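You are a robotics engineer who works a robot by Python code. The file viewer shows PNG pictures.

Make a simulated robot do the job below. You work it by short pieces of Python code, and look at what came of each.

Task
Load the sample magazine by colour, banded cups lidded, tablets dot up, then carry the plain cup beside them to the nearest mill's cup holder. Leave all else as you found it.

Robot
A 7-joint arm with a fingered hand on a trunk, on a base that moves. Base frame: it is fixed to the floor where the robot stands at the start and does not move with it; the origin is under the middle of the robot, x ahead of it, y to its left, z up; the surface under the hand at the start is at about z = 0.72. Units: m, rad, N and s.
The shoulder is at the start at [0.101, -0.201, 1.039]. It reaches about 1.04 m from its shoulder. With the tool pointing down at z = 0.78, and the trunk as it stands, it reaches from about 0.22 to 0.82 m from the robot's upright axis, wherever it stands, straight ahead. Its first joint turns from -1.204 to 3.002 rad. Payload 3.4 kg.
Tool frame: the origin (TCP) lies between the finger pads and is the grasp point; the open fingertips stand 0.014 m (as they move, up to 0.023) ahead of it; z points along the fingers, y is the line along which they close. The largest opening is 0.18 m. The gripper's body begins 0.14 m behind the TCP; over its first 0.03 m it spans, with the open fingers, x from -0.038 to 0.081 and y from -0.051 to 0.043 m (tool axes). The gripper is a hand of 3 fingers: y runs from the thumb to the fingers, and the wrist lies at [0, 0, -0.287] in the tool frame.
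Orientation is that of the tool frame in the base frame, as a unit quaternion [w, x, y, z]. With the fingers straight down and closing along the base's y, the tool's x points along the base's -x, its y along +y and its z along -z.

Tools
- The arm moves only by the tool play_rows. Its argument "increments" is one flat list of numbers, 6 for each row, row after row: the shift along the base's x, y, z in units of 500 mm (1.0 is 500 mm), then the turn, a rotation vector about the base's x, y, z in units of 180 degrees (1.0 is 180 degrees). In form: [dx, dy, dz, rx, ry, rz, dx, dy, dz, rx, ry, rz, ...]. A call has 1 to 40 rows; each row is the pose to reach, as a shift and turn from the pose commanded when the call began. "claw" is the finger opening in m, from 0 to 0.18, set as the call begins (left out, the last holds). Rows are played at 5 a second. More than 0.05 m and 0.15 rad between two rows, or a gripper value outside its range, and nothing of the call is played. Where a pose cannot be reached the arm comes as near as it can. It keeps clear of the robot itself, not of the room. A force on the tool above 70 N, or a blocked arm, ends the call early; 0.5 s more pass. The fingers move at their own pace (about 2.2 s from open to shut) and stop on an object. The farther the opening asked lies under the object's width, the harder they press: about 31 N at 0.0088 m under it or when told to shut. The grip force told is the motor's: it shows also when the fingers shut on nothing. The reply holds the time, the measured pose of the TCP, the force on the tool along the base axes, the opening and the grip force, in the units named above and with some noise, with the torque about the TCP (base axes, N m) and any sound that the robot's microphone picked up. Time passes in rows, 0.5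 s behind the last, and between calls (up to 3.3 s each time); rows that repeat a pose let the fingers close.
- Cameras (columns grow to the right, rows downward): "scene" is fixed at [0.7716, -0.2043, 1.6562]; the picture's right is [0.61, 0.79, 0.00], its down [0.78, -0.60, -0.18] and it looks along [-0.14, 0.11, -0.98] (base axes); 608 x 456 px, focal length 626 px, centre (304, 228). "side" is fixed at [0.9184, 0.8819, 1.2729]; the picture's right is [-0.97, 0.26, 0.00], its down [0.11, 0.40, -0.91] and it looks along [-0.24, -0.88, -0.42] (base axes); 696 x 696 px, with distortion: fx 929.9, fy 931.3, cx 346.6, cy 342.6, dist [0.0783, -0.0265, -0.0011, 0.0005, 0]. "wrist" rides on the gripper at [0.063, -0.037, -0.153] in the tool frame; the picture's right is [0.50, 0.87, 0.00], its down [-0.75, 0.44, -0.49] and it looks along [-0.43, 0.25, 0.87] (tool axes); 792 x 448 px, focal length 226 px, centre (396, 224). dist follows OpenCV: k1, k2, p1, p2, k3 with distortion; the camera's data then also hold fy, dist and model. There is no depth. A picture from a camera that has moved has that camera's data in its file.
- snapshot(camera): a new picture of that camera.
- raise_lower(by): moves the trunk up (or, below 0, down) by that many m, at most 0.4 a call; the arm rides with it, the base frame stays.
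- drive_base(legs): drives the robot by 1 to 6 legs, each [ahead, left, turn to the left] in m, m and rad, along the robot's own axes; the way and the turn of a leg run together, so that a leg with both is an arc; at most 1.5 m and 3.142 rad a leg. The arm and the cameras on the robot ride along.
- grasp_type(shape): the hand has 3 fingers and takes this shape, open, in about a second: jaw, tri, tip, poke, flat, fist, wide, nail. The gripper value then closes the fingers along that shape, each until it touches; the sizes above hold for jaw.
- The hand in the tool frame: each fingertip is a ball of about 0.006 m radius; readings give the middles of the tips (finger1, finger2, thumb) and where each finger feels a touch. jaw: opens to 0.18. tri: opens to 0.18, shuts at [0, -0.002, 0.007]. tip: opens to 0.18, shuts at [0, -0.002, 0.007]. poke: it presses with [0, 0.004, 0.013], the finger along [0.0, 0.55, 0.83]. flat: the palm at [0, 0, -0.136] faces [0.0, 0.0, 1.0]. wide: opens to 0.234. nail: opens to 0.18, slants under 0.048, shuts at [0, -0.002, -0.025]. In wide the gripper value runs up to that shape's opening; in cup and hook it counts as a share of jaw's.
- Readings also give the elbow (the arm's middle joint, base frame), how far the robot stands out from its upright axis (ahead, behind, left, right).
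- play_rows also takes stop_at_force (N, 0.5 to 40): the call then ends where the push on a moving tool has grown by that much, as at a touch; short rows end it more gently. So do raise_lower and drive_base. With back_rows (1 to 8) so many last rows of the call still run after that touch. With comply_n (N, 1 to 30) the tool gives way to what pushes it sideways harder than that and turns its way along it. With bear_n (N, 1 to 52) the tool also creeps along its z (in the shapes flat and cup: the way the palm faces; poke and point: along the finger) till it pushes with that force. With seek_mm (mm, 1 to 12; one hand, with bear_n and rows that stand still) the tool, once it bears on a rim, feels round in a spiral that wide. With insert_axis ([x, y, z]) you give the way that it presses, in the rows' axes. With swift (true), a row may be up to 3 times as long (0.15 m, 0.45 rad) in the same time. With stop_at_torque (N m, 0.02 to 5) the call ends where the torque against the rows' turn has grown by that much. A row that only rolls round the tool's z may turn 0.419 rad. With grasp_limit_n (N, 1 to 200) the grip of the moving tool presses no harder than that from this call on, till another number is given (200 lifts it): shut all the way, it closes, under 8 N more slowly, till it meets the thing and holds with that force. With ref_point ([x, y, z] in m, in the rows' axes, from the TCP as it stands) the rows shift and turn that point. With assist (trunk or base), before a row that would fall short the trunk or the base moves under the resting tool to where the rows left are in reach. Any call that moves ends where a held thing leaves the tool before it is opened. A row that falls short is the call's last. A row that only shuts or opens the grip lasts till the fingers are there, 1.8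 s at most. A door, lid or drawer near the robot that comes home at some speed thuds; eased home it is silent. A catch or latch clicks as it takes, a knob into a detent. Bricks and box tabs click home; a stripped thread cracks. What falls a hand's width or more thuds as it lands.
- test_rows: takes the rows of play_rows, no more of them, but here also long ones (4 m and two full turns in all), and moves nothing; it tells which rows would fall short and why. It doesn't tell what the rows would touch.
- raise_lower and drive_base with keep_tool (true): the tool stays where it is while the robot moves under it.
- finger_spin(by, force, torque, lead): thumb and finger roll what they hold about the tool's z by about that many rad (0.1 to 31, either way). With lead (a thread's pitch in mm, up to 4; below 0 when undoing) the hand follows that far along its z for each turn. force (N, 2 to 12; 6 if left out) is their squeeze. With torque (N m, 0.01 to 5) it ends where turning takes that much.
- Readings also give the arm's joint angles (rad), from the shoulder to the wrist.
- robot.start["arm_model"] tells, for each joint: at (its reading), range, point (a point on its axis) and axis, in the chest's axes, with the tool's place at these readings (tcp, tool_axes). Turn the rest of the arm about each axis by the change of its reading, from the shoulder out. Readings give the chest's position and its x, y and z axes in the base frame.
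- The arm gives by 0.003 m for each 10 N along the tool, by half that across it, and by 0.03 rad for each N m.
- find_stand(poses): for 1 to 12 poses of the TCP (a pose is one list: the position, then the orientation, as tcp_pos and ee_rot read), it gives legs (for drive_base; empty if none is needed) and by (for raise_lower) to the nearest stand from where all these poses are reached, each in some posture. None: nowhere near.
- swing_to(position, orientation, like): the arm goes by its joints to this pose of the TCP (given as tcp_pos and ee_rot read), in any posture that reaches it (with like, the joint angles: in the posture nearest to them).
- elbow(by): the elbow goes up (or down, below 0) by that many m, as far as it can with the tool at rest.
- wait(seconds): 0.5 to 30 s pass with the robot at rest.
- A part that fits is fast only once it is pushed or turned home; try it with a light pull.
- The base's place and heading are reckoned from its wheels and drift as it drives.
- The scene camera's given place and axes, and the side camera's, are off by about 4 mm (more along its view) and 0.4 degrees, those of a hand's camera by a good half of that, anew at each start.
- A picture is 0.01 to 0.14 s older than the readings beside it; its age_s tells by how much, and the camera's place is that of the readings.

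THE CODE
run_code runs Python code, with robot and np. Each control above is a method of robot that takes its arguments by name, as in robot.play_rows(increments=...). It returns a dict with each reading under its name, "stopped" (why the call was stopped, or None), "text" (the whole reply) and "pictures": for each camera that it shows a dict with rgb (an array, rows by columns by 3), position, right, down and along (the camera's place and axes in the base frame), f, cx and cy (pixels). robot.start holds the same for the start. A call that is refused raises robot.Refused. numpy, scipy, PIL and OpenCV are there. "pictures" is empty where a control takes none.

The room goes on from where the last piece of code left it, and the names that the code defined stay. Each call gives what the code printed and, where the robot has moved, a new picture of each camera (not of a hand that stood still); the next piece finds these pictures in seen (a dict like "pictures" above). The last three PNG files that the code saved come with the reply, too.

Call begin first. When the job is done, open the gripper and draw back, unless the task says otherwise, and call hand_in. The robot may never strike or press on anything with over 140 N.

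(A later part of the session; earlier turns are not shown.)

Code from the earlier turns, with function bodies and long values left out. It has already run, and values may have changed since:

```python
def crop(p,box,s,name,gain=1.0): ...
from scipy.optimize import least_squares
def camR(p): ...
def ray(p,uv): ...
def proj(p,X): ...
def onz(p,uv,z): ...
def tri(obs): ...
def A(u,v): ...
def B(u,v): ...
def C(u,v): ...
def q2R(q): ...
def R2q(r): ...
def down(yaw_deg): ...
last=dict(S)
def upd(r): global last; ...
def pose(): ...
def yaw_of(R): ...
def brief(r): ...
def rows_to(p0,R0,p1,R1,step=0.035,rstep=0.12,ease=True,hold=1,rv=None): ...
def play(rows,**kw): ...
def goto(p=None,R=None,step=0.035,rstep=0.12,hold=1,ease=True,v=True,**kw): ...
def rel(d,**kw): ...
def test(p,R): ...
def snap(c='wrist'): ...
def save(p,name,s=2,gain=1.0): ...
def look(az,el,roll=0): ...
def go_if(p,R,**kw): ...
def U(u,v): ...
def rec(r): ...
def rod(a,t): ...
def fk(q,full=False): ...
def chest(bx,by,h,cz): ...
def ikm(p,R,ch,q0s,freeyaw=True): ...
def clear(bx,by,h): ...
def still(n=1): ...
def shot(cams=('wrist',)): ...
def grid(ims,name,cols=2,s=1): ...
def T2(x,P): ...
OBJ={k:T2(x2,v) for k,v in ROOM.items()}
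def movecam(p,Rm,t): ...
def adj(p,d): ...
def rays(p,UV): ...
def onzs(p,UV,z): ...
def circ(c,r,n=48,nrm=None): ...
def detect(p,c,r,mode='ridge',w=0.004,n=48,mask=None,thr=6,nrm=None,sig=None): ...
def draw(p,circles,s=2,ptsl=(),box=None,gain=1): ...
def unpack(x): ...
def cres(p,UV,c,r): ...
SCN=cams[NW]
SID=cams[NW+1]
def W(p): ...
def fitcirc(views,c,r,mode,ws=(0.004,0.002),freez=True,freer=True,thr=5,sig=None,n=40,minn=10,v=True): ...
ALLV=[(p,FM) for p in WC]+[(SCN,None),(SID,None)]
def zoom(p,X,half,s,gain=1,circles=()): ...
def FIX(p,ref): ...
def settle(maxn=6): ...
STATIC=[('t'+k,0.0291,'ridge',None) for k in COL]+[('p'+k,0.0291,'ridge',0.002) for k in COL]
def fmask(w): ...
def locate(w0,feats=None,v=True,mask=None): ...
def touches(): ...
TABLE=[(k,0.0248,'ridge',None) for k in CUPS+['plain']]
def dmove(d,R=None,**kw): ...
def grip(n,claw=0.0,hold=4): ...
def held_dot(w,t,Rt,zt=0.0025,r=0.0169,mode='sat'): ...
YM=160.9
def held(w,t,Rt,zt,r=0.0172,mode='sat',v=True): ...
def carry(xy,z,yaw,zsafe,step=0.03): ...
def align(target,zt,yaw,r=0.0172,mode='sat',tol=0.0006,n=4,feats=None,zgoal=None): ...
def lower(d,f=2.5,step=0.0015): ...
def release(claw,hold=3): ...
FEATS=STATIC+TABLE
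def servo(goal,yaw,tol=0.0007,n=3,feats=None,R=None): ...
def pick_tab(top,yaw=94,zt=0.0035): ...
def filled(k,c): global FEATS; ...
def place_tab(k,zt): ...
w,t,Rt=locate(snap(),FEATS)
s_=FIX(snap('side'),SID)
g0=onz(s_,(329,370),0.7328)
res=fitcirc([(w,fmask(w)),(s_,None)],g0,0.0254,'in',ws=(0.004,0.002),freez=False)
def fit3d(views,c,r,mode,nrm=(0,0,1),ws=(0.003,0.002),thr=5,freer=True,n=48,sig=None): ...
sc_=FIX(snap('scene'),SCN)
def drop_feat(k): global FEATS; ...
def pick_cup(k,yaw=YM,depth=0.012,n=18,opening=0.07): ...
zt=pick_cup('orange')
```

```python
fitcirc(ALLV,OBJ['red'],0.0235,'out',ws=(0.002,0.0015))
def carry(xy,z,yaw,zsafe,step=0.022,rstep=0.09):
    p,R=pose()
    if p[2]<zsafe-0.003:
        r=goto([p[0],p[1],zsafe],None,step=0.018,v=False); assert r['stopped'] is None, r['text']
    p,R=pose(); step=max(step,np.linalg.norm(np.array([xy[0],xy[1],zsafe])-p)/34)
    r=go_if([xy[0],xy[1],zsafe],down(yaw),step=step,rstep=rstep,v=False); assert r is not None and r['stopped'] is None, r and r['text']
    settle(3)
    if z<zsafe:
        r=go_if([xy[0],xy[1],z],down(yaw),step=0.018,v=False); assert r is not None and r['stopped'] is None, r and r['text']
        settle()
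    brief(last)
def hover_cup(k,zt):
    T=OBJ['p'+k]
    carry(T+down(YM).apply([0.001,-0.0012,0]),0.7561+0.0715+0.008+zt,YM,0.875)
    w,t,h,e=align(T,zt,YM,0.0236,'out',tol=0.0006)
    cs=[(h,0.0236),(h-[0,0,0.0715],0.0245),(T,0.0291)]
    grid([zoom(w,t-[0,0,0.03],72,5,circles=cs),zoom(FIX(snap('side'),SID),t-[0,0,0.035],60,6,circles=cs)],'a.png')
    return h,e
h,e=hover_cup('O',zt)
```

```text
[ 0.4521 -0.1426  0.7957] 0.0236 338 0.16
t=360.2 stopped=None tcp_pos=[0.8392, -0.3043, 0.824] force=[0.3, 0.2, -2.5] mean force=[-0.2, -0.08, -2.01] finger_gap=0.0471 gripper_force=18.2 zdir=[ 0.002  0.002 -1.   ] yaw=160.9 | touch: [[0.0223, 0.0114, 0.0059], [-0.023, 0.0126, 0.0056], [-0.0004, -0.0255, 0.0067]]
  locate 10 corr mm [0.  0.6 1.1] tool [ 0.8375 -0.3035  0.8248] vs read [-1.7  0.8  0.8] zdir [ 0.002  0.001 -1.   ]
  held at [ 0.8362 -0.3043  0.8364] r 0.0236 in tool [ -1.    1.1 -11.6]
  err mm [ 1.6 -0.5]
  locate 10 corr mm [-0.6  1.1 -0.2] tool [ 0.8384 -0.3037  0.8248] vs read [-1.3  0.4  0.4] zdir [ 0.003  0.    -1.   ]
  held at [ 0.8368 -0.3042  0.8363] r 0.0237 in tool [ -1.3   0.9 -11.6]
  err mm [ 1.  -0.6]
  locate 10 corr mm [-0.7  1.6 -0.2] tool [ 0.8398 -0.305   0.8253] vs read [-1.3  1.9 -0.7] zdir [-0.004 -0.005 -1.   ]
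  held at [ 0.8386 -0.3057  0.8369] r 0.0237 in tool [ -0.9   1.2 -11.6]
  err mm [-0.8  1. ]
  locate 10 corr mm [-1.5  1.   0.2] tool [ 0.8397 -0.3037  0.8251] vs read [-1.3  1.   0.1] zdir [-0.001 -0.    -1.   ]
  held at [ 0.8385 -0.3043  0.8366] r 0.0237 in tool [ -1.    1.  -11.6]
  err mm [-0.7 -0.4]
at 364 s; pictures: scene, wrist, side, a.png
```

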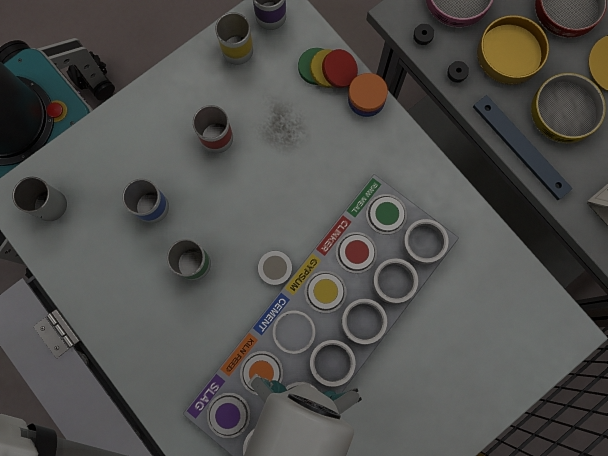

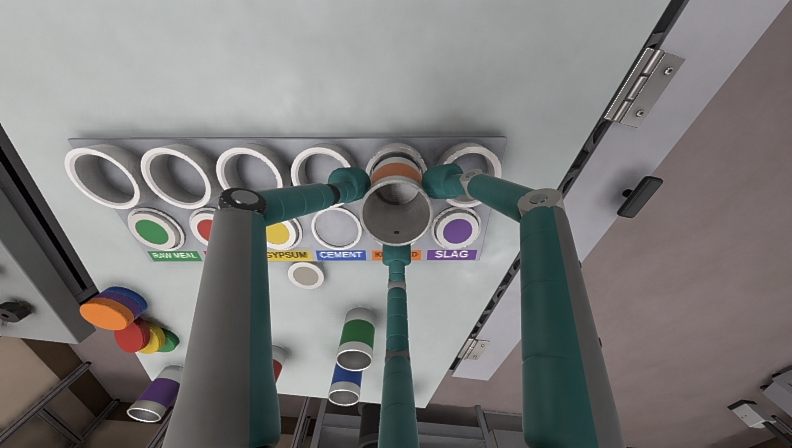

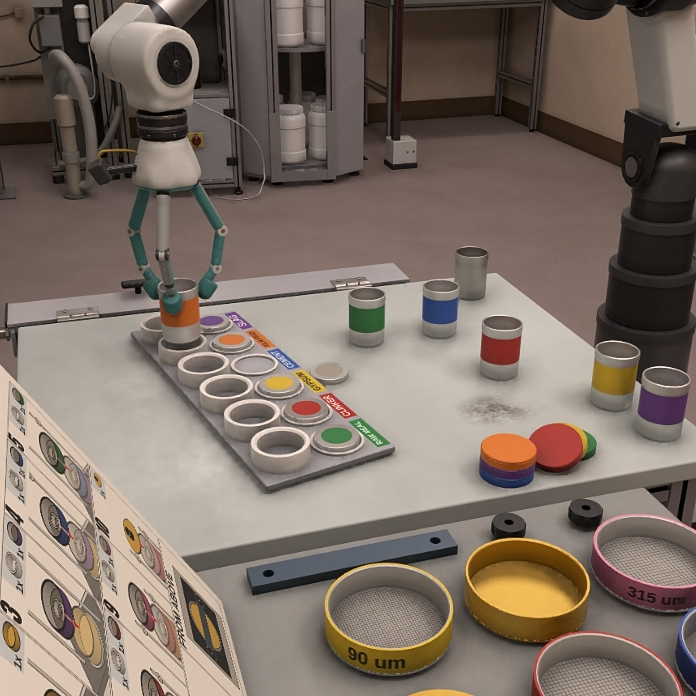

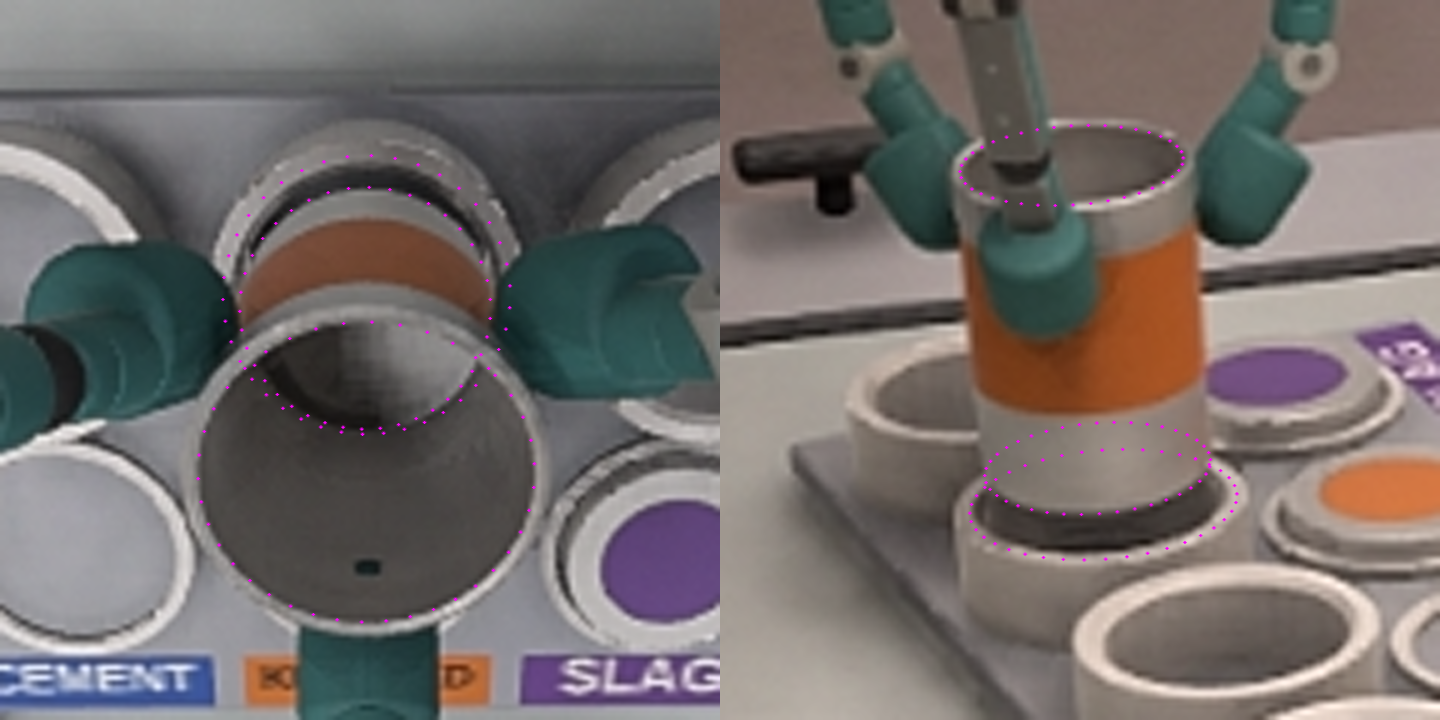

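```python
def seat_cup(k,zt,h,e):
    T=OBJ['p'+k]
    dmove([e[0]*0.7,e[1]*0.7,-0.004],v=False)
    lower(h[2]-0.004-0.8063+0.003,f=5,step=0.002)
    w,t,Rt=locate(snap()); h=held(w,t,Rt,zt,0.0236,'out'); print('rim',h-T)
    return h
h=seat_cup('O',zt,h,e)
def leave_cup(k):
    T=OBJ['p'+k]
    release(0.064)
    dmove([0,0,0.06],step=0.012,v=False); settle()
    drop_feat('p'+k)
    w,t,Rt=locate(snap()); s_=FIX(snap('side'),SID)
    res=fitcirc([(w,fmask(w)),(s_,fmask(s_))],np.r_[T[:2],0.8063],0.0236,'out',ws=(0.002,0.0015)); print('CUP',k,res[0]-T); OBJ['c'+k]=res[0]
    grid([zoom(w,T+[0,0,0.03],60,6),zoom(s_,T+[0,0,0.02],45,8)],'b.png')
if h[2]<0.8085: leave_cup('O')
```

```text
lower: stopped in row 16: the force on the tool changed by as much 
t=368.9 stopped=None tcp_pos=[0.8402, -0.3063, 0.7951] force=[0.2, 0.1, -0.2] mean force=[0.33, -0.04, -0.05] finger_gap=0.0471 gripper_force=18.0 zdir=[ 0.  0. -1.] yaw=161.0 | touch: [[0.0208, 0.012, 0.0054], [-0.0233, 0.0124, 0.006], [-0.0002, -0.0256, 0.0056]]
  locate 8 corr mm [0.5 1.1 0.1] tool [ 0.8387 -0.3044  0.7949] vs read [-1.5  1.9 -0.2] zdir [ 0.001  0.002 -1.   ]
  held at [ 0.8374 -0.3051  0.8064] r 0.0236 in tool [ -1.    1.1 -11.6]
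rim [-0.0004 -0.0003  0.0503]
t=370.4 stopped=None tcp_pos=[0.8402, -0.3062, 0.7947] force=[0.0, -0.4, 0.1] mean force=[-0.12, 0.09, 0.19] finger_gap=0.0642 gripper_force=0.1 zdir=[-0.    -0.002 -1.   ] yaw=161.0
  locate 9 corr mm [-0.6  1.3  0.5] tool [ 0.8386 -0.3048  0.854 ] vs read [-1.8  0.7 -0.1] zdir [ 0.001  0.001 -1.   ]
[ 0.8374 -0.3051  0.8067] 0.0236 72 0.12
CUP O [-0.0004 -0.0004  0.0505]
at 373 s; pictures: scene, wrist, side, b.png
```

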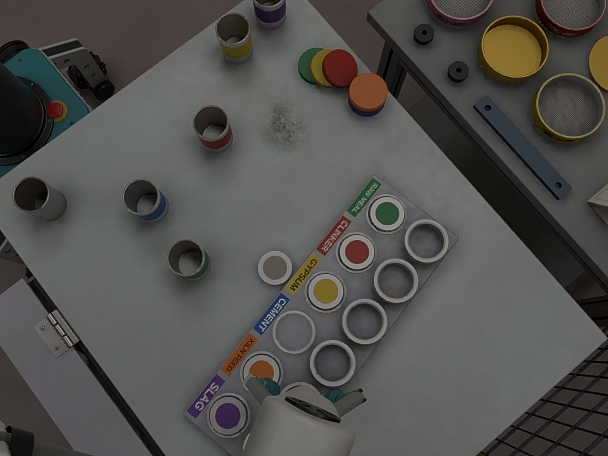

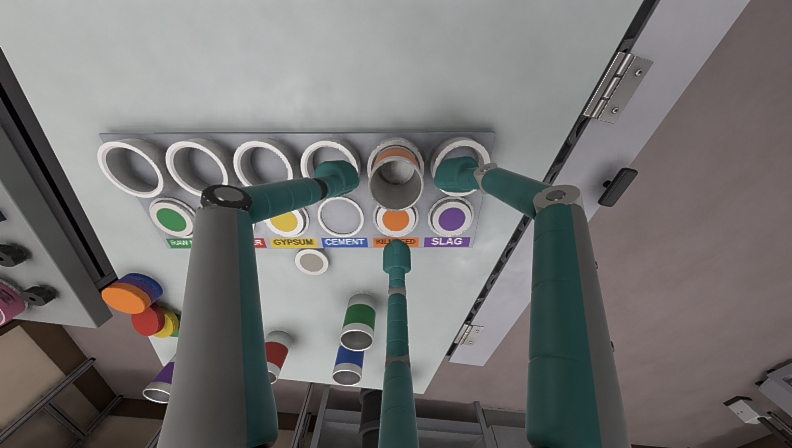

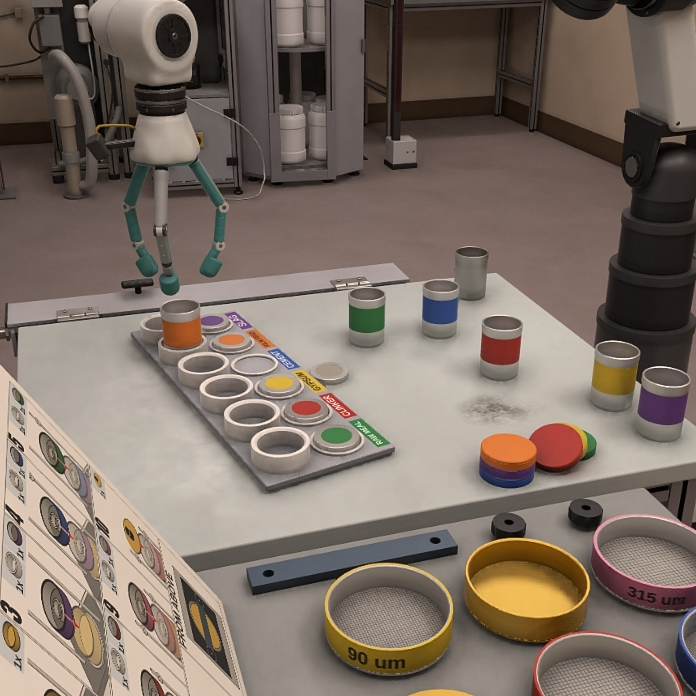

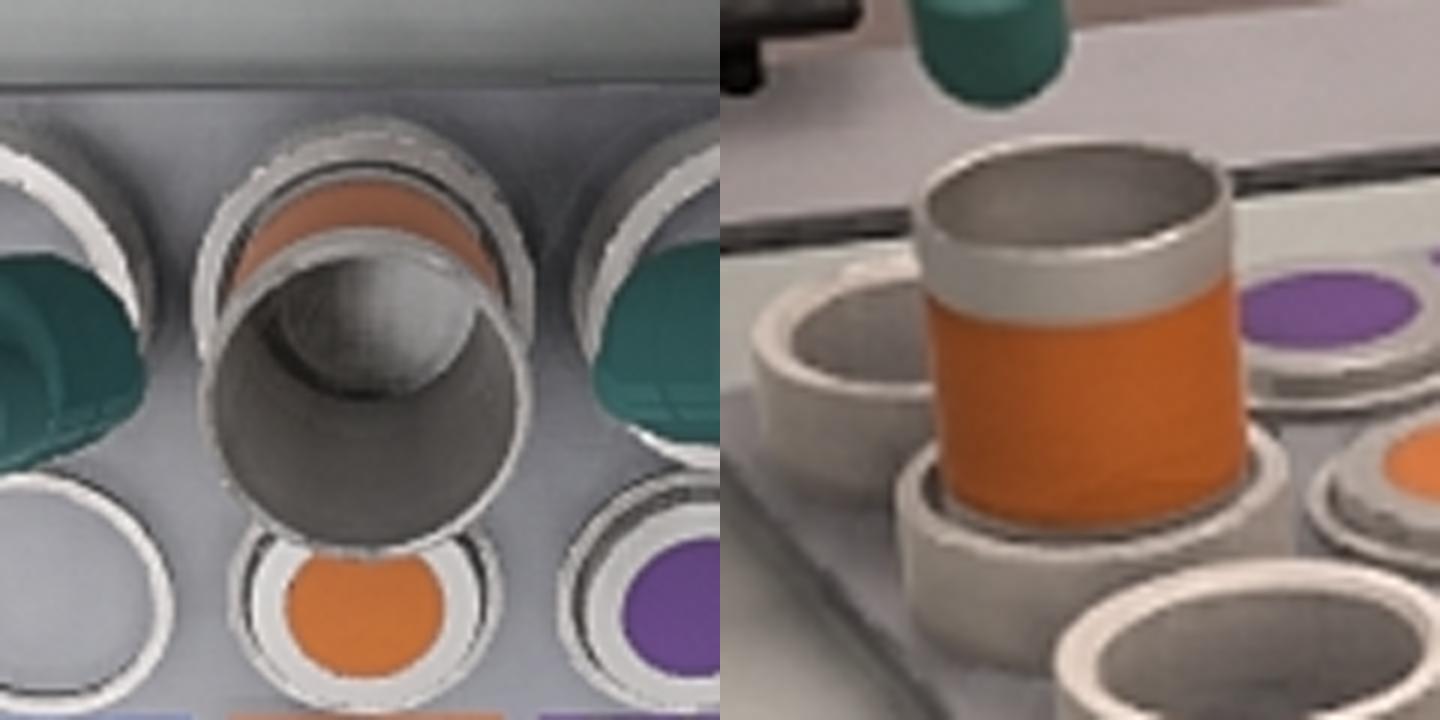

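```python
def add_feat(k,r,mode):
    global FEATS
    STATIC.append((k,r,mode,None)); FEATS=STATIC+TABLE
add_feat('cO',0.0236,'out')
def hover_cup(k,zt):
    T=OBJ['p'+k]
    carry(T+down(YM).apply([0.001,-0.0012,0]),0.7561+0.0715+0.008+zt,YM,0.885)
    drop_feat('p'+k)
    w,t,h,e=align(T,zt,YM,0.0236,'out',tol=0.0008)
    cs=[(h,0.0236),(h-[0,0,0.0715],0.0245),(T,0.0291)]
    grid([zoom(w,t-[0,0,0.03],72,5,circles=cs),zoom(FIX(snap('side'),SID),t-[0,0,0.035],60,6,circles=cs)],'a.png')
    return h,e
def do_cup(name,k,yaw):
    zt=pick_cup(name,yaw)
    h,e=hover_cup(k,zt); assert np.linalg.norm(e)<0.0016
    h=seat_cup(k,zt,h,e); assert h[2]<0.8085
    leave_cup(k); add_feat('c'+k,0.0236,'out')
do_cup('purple','P',188)
```

```text
t=384.0 stopped=None tcp_pos=[0.3487, 0.0527, 0.8294] force=[0.1, 1.1, 0.0] mean force=[0.13, 0.08, -0.78] finger_gap=0.0643 gripper_force=0.1 zdir=[-0.     0.002 -1.   ] yaw=187.9
t=384.7 stopped=None tcp_pos=[0.3488, 0.0527, 0.8294] force=[0.2, 0.0, -0.7] mean force=[0.21, -0.05, -0.13] finger_gap=0.07 gripper_force=0.0 zdir=[-0.     0.002 -1.   ] yaw=187.9
  locate 5 corr mm [-0.3 -0.7  0.1] tool [0.348  0.0537 0.8305] vs read [-0.8  1.   1.1] zdir [-0.002  0.003 -1.   ]
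[0.3489 0.0533 0.7957] 0.0248 41 0.19
  servo err [  0.8   0.6 -18.8]
  servo err [0.1 0.2 0.9]
  servo err [  0.1   0.2 -27.1]
  servo err [ 0.6 -0.  -0.5]
t=391.9 stopped=None tcp_pos=[0.3492, 0.0537, 0.7833] force=[0.2, -0.2, -0.4] mean force=[0.0, -0.16, 0.01] finger_gap=0.0455 gripper_force=18.0 zdir=[-0.002 -0.    -1.   ] yaw=187.9 | touch: [[0.0217, 0.0134, 0.0069], [-0.0227, 0.0132, 0.007], [-0.0001, -0.0237, 0.0066]]
   tips [[0.0253, 0.0148, 0.0072], [-0.025, 0.0154, 0.0071], [0.0001, -0.0267, 0.0057]]
t=395.0 stopped=None tcp_pos=[0.3503, 0.0544, 0.8181] force=[-0.5, -0.6, -1.4] finger_gap=0.0455 gripper_force=18.0 zdir=[-0.002  0.002 -1.   ] yaw=187.9 | touch: [[0.0218, 0.0139, 0.0066], [-0.0217, 0.0138, 0.007], [0.0002, -0.0226, 0.0061]]
t=395.5 stopped=None tcp_pos=[0.3504, 0.0545, 0.8181] force=[0.8, 0.2, -2.1] mean force=[0.34, -0.06, -1.87] finger_gap=0.0455 gripper_force=17.5 zdir=[-0.     0.002 -1.   ] yaw=187.9 | touch: [[0.0219, 0.0138, 0.0074], [-0.0215, 0.0128, 0.0069], [0.0, -0.0237, 0.0061]]
  locate 4 corr mm [-0.  -0.7  0. ] tool [0.3494 0.0535 0.8193] vs read [-1.  -1.   1.2] zdir [-0.002  0.003 -1.   ]
  held at [0.3497 0.0516 0.8309] r 0.0249 in tool [ -0.1   1.8 -11.5]
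t=408.5 stopped=None tcp_pos=[0.8517, -0.3751, 0.8257] force=[0.6, 0.1, -1.4] mean force=[-0.12, 0.11, -2.33] finger_gap=0.0456 gripper_force=17.7 zdir=[ 0.002 -0.    -1.   ] yaw=160.4 | touch: [[0.0212, 0.0141, 0.0076], [-0.0218, 0.0121, 0.0066], [0.0006, -0.0239, 0.0062]]
  locate 8 corr mm [-0.5  0.4  0. ] tool [ 0.8506 -0.3742  0.8251] vs read [-1.1  0.9 -0.6] zdir [-0.     0.001 -1.   ]
  held at [ 0.8503 -0.3762  0.8366] r 0.0237 in tool [  0.4   2.  -11.5]
  err mm [ 1.4 -1. ]
  locate 9 corr mm [-1.   0.3  0.6] tool [ 0.8522 -0.3751  0.8257] vs read [-0.   2.1 -1.4] zdir [-0.001  0.    -1.   ]
  held at [ 0.852  -0.377   0.8372] r 0.0237 in tool [  0.4   1.9 -11.5]
  err mm [-0.2 -0.2]
lower: None
t=414.3 stopped=None tcp_pos=[0.853, -0.3759, 0.7938] force=[0.1, 0.0, 3.3] mean force=[-0.56, 0.18, 2.62] finger_gap=0.0458 gripper_force=17.9 zdir=[ 0.  0. -1.] yaw=161.0 | touch: [[0.0218, 0.0128, 0.0067], [-0.022, 0.0134, 0.0068], [-0.0003, -0.0241, 0.0063]]
  locate 7 corr mm [ 0.1 -0.1 -0.6] tool [ 0.8527 -0.3751  0.7942] vs read [-0.3  0.8  0.4] zdir [-0. -0. -1.]
  held at [ 0.852  -0.3768  0.8057] r 0.0238 in tool [ -0.1   1.9 -11.5]
rim [0.0003 0.0004 0.0495]
t=416.7 stopped=None tcp_pos=[0.8543, -0.3776, 0.7945] force=[0.0, 1.0, 0.3] mean force=[-0.14, -0.18, -0.23] finger_gap=0.0641 gripper_force=0.1 zdir=[-0.002  0.    -1.   ] yaw=161.0
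  locate 9 corr mm [-0.3  0.9  0.3] tool [ 0.8519 -0.3756  0.8516] vs read [ 0.2  1.2 -0.9] zdir [-0.002  0.001 -1.   ]
[ 0.8526 -0.3771  0.8065] 0.0236 65 0.12
CUP P [0.0008 0.0002 0.0503]
at 419 s; pictures: scene, wrist, side, a.png, b.png
```

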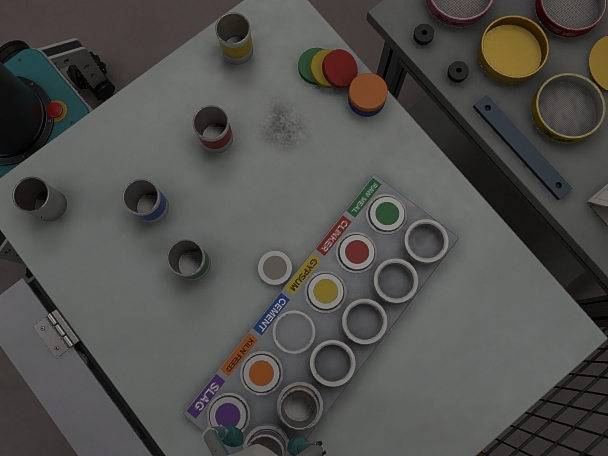

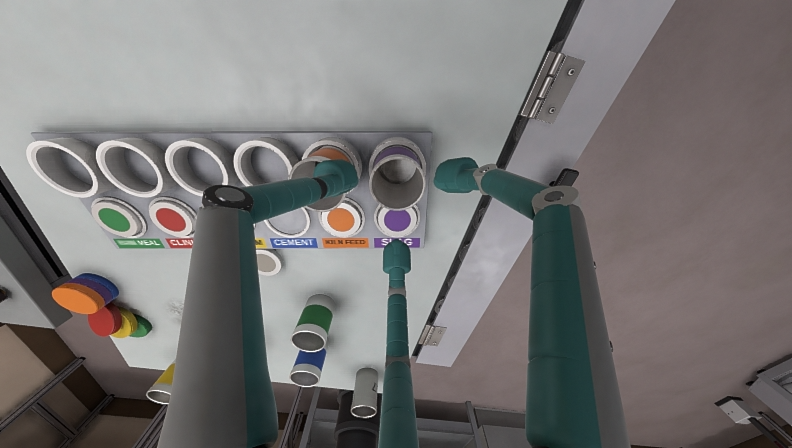

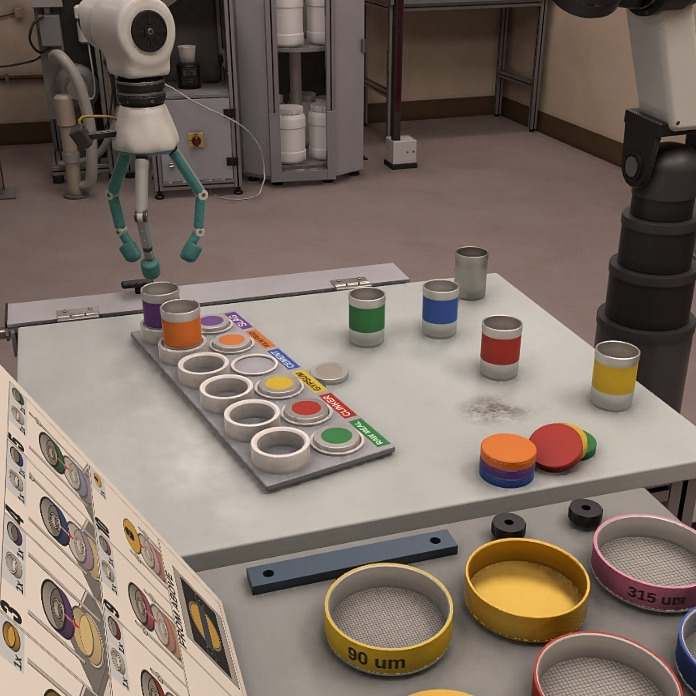

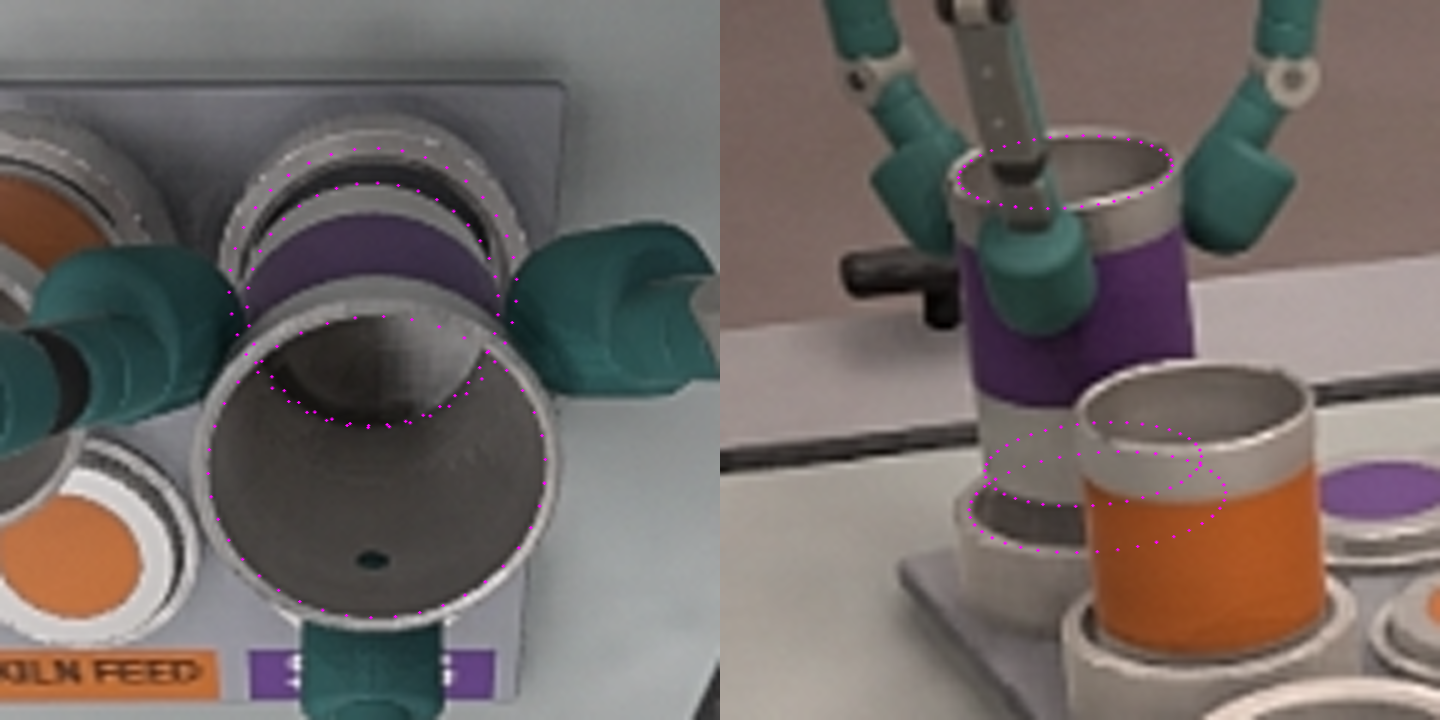

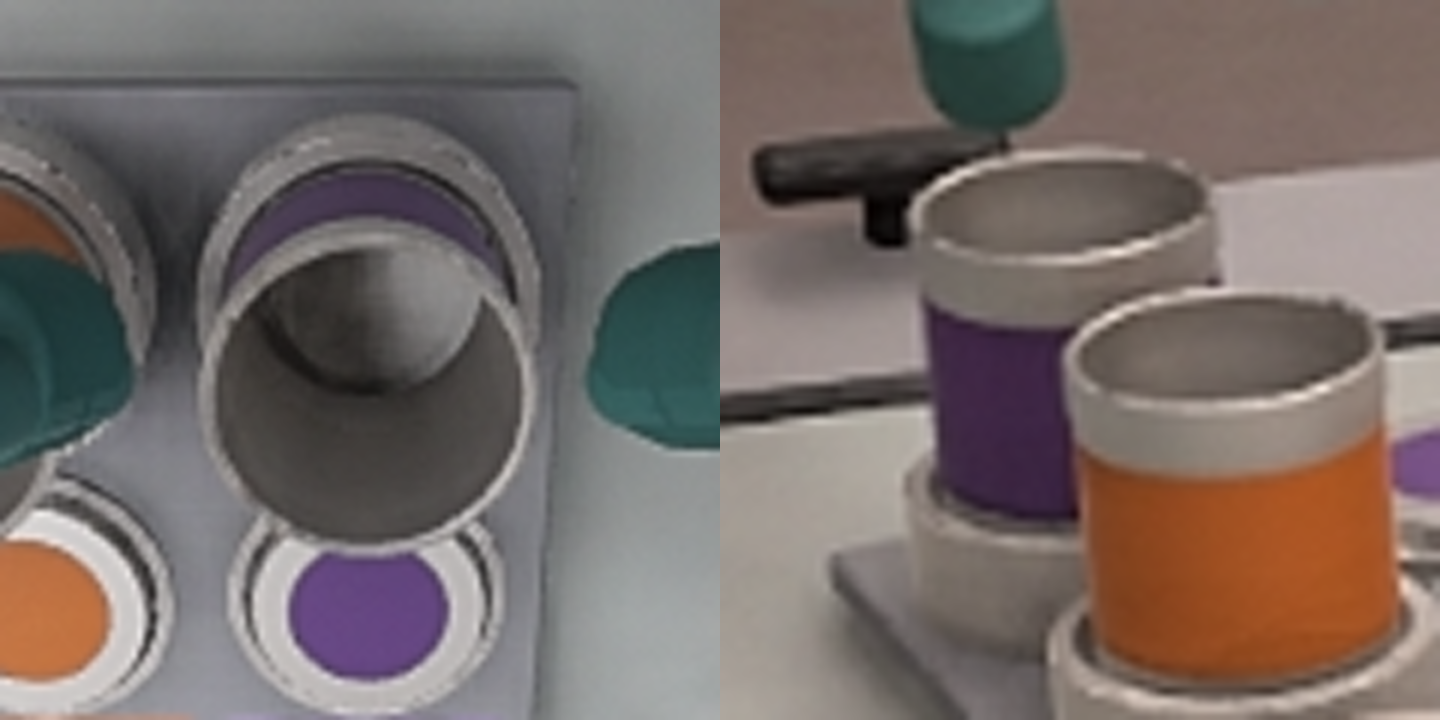

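```python
do_cup('green','G',YM)
do_cup('red','R',YM)
```

```text
t=426.2 stopped=None tcp_pos=[0.5805, -0.2923, 0.8321] force=[0.0, -0.7, 0.1] mean force=[-0.06, -0.31, -0.11] finger_gap=0.0641 gripper_force=0.2 zdir=[-0.002 -0.002 -1.   ] yaw=161.0
t=427.8 stopped=None tcp_pos=[0.5823, -0.2928, 0.8318] force=[-0.4, 0.3, -0.3] mean force=[0.04, 0.27, 0.08] finger_gap=0.0699 gripper_force=0.0 zdir=[-0.002 -0.002 -1.   ] yaw=161.0
  locate 4 corr mm [-0.4  1.5 -0.4] tool [ 0.5814 -0.2916  0.8323] vs read [-0.9  1.2  0.5] zdir [-0.001 -0.    -1.   ]
[ 0.5821 -0.2931  0.7957] 0.0246 39 0.17
  servo err [  1.   -0.6 -20.6]
  servo err [-0.2 -0.3  0.5]
  servo err [ -0.2  -0.3 -27.5]
  servo err [ 0.4 -0.5 -0. ]
t=434.3 stopped=None tcp_pos=[0.5826, -0.2934, 0.7825] force=[-0.4, -0.5, -0.3] mean force=[-0.03, 0.28, 0.02] finger_gap=0.0452 gripper_force=18.2 zdir=[-0.003 -0.006 -1.   ] yaw=160.7 | touch: [[0.022, 0.0131, 0.0078], [-0.0226, 0.0139, 0.0065], [-0.0001, -0.023, 0.0062]]
   tips [[0.0255, 0.0148, 0.0067], [-0.025, 0.0162, 0.0071], [0.0003, -0.0256, 0.0059]]
t=437.4 stopped=None tcp_pos=[0.5841, -0.2937, 0.8182] force=[-0.2, -0.1, -1.3] finger_gap=0.0452 gripper_force=18.0 zdir=[-0.003 -0.006 -1.   ] yaw=160.5 | touch: [[0.0217, 0.0132, 0.0068], [-0.0221, 0.0142, 0.0071], [-0.0005, -0.023, 0.0058]]
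t=437.9 stopped=None tcp_pos=[0.584, -0.2935, 0.818] force=[0.3, -0.5, -1.8] mean force=[-0.15, -0.1, -2.14] finger_gap=0.0448 gripper_force=17.9 zdir=[-0.003 -0.006 -1.   ] yaw=160.5 | touch: [[0.022, 0.0127, 0.0074], [-0.0222, 0.0127, 0.0068], [0.0002, -0.0233, 0.0075]]
  locate 3 corr mm [-0.3  1.2 -0.1] tool [ 0.5824 -0.2926  0.818 ] vs read [-1.6  0.9  0. ] zdir [-0.001 -0.005 -1.   ]
  held at [ 0.5821 -0.2949  0.83  ] r 0.0247 in tool [  0.5   2.3 -12. ]
t=448.1 stopped=None tcp_pos=[0.7845, -0.0132, 0.8226] force=[-0.9, -0.7, -2.2] mean force=[0.09, 0.36, -2.19] finger_gap=0.0448 gripper_force=18.0 zdir=[-0.003 -0.006 -1.   ] yaw=161.2 | touch: [[0.022, 0.0126, 0.0075], [-0.021, 0.013, 0.0056], [0.0003, -0.0237, 0.0059]]
  locate 9 corr mm [-0.8 -0.1 -1. ] tool [ 0.7825 -0.0117  0.8237] vs read [-2.   1.5  1.1] zdir [-0.002 -0.005 -1.   ]
  held at [ 0.7823 -0.0135  0.8357] r 0.0238 in tool [  0.4   1.8 -12. ]
  err mm [-0.4 -0.9]
  locate 9 corr mm [0.3 0.9 0.4] tool [ 0.7816 -0.0129  0.8238] vs read [-1.8  1.1  0. ] zdir [ 0.003 -0.001 -1.   ]
  held at [ 0.7818 -0.0146  0.8358] r 0.024 in tool [  0.8   1.5 -12. ]
  err mm [0.  0.2]
lower: None
t=454.4 stopped=None tcp_pos=[0.7831, -0.0144, 0.7934] force=[0.3, -1.2, 1.0] mean force=[0.18, -0.69, 1.3] finger_gap=0.045 gripper_force=18.2 zdir=[ 0.004  0.001 -1.   ] yaw=160.7 | touch: [[0.0221, 0.0122, 0.0059], [-0.0213, 0.0134, 0.0066], [-0.0004, -0.024, 0.0066]]
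  locate 7 corr mm [-0.4  1.4  0.2] tool [ 0.7815 -0.0129  0.7938] vs read [-1.6  1.5  0.4] zdir [ 0.003 -0.    -1.   ]
  held at [ 0.7812 -0.0141  0.8058] r 0.0239 in tool [  0.2   1.2 -12. ]
rim [-0.0006  0.0002  0.0496]
t=456.0 stopped=None tcp_pos=[0.7837, -0.013, 0.7919] force=[-0.1, -0.1, -0.8] mean force=[-0.25, -0.33, 0.72] finger_gap=0.064 gripper_force=0.0 zdir=[ 0.004 -0.001 -1.   ] yaw=160.7
  locate 8 corr mm [-1.3  0.3  0. ] tool [ 0.7815 -0.0118  0.8523] vs read [-0.6  0.8  0.7] zdir [ 0.002 -0.001 -1.   ]
[ 0.7817 -0.0142  0.8068] 0.0236 74 0.14
CUP G [-0.0001  0.0001  0.0506]
t=467.7 stopped=None tcp_pos=[0.45, -0.1451, 0.8289] force=[0.3, -0.5, 0.0] mean force=[-0.11, 0.34, -0.12] finger_gap=0.064 gripper_force=0.0 zdir=[-0.001  0.004 -1.   ] yaw=160.8
t=468.4 stopped=None tcp_pos=[0.45, -0.1451, 0.829] force=[0.2, 0.2, 1.0] mean force=[0.33, -0.27, -0.07] finger_gap=0.0698 gripper_force=0.0 zdir=[ 0.001  0.004 -1.   ] yaw=160.8
  locate 3 corr mm [-0.1  0.3 -0.5] tool [ 0.4506 -0.1442  0.8292] vs read [0.6 0.9 0.2] zdir [ 0.001  0.003 -1.   ]
[ 0.4523 -0.1425  0.7957] 0.0249 39 0.14
  servo err [  1.9   2.6 -17.5]
  servo err [ 0.4 -0.8  0.1]
  servo err [  0.4  -0.8 -27.9]
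  servo err [-0.1  0.  -0.5]
t=475.6 stopped=None tcp_pos=[0.4544, -0.1431, 0.783] force=[0.0, 0.1, -0.7] mean force=[0.06, 0.09, 0.05] finger_gap=0.0447 gripper_force=17.6 zdir=[-0.004  0.001 -1.   ] yaw=160.8 | touch: [[0.0224, 0.0147, 0.0067], [-0.0222, 0.0136, 0.0075], [0.0, -0.023, 0.0066]]
   tips [[0.0255, 0.0149, 0.0074], [-0.024, 0.0145, 0.007], [-0.0005, -0.0268, 0.0058]]
t=478.6 stopped=None tcp_pos=[0.4527, -0.1423, 0.8185] force=[-0.1, 0.6, -1.3] finger_gap=0.0451 gripper_force=18.4 zdir=[-0.004  0.001 -1.   ] yaw=160.8 | touch: [[0.0218, 0.0139, 0.0076], [-0.0226, 0.013, 0.0069], [-0.0009, -0.0234, 0.0053]]
t=479.1 stopped=None tcp_pos=[0.4528, -0.1423, 0.8186] force=[-0.4, 0.4, -3.1] mean force=[0.17, -0.07, -1.94] finger_gap=0.0451 gripper_force=17.9 zdir=[-0.004  0.001 -1.   ] yaw=160.8 | touch: [[0.0222, 0.0139, 0.0072], [-0.0225, 0.0129, 0.0065], [-0.0001, -0.0222, 0.0056]]
  locate 2 corr mm [ 0.3  0.8 -0.3] tool [ 0.4528 -0.1425  0.8189] vs read [-0.  -0.2  0.3] zdir [-0.003  0.001 -1.   ]
  held at [ 0.4517 -0.1435  0.8305] r 0.0256 in tool [ -0.7   1.3 -11.5]
t=489.1 stopped=None tcp_pos=[0.7991, -0.0851, 0.8235] force=[-0.3, -0.8, -1.7] mean force=[-0.46, 0.22, -1.91] finger_gap=0.0452 gripper_force=18.3 zdir=[ 0.004 -0.003 -1.   ] yaw=161.2 | touch: [[0.022, 0.0129, 0.0064], [-0.0222, 0.0125, 0.0069], [-0.0007, -0.0242, 0.0068]]
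  locate 10 corr mm [-0.6  0.2  0.7] tool [ 0.7979 -0.084   0.8236] vs read [-1.2  1.1  0.1] zdir [ 0.003 -0.002 -1.   ]
  held at [ 0.798  -0.0851  0.8352] r 0.0239 in tool [  0.5   1.1 -11.5]
  err mm [-2.2 -1.7]
  locate 9 corr mm [-1.2 -0.1 -0.7] tool [ 0.7951 -0.0856  0.8241] vs read [-0.7  0.7  1.4] zdir [-0.006  0.002 -1.   ]
  held at [ 0.7953 -0.0868  0.8356] r 0.0239 in tool [  0.5   1.  -11.5]
  err mm [ 0.5 -0.1]
lower: stopped in row 16: the force on the tool changed by as much 
t=495.8 stopped=None tcp_pos=[0.7969, -0.0872, 0.7943] force=[1.9, 0.7, 0.7] mean force=[1.33, 0.65, 0.4] finger_gap=0.0449 gripper_force=17.9 zdir=[-0.004  0.001 -1.   ] yaw=160.8 | touch: [[0.0217, 0.0134, 0.0056], [-0.0218, 0.0126, 0.0061], [-0.0001, -0.0241, 0.0075]]
  locate 7 corr mm [-1.6  0.   0.7] tool [ 0.7953 -0.0861  0.7944] vs read [-1.6  1.1  0.1] zdir [-0.006  0.003 -1.   ]
  held at [ 0.7956 -0.0872  0.8059] r 0.0239 in tool [  0.5   0.9 -11.5]
rim [-0.0002 -0.0003  0.0498]
t=497.4 stopped=None tcp_pos=[0.7967, -0.0875, 0.7943] force=[0.4, 0.3, -0.9] mean force=[0.35, 0.22, 0.17] finger_gap=0.0643 gripper_force=0.1 zdir=[-0.004 -0.001 -1.   ] yaw=160.8
  locate 8 corr mm [-0.7  0.5  0.6] tool [ 0.7951 -0.0866  0.8543] vs read [-0.4  0.7 -0.2] zdir [-0.007  0.003 -1.   ]
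[ 0.7958 -0.0872  0.8065] 0.0236 70 0.16
CUP R [-0.     -0.0004  0.0504]
at 500 s; pictures: scene, wrist, side, a.png, b.png
```

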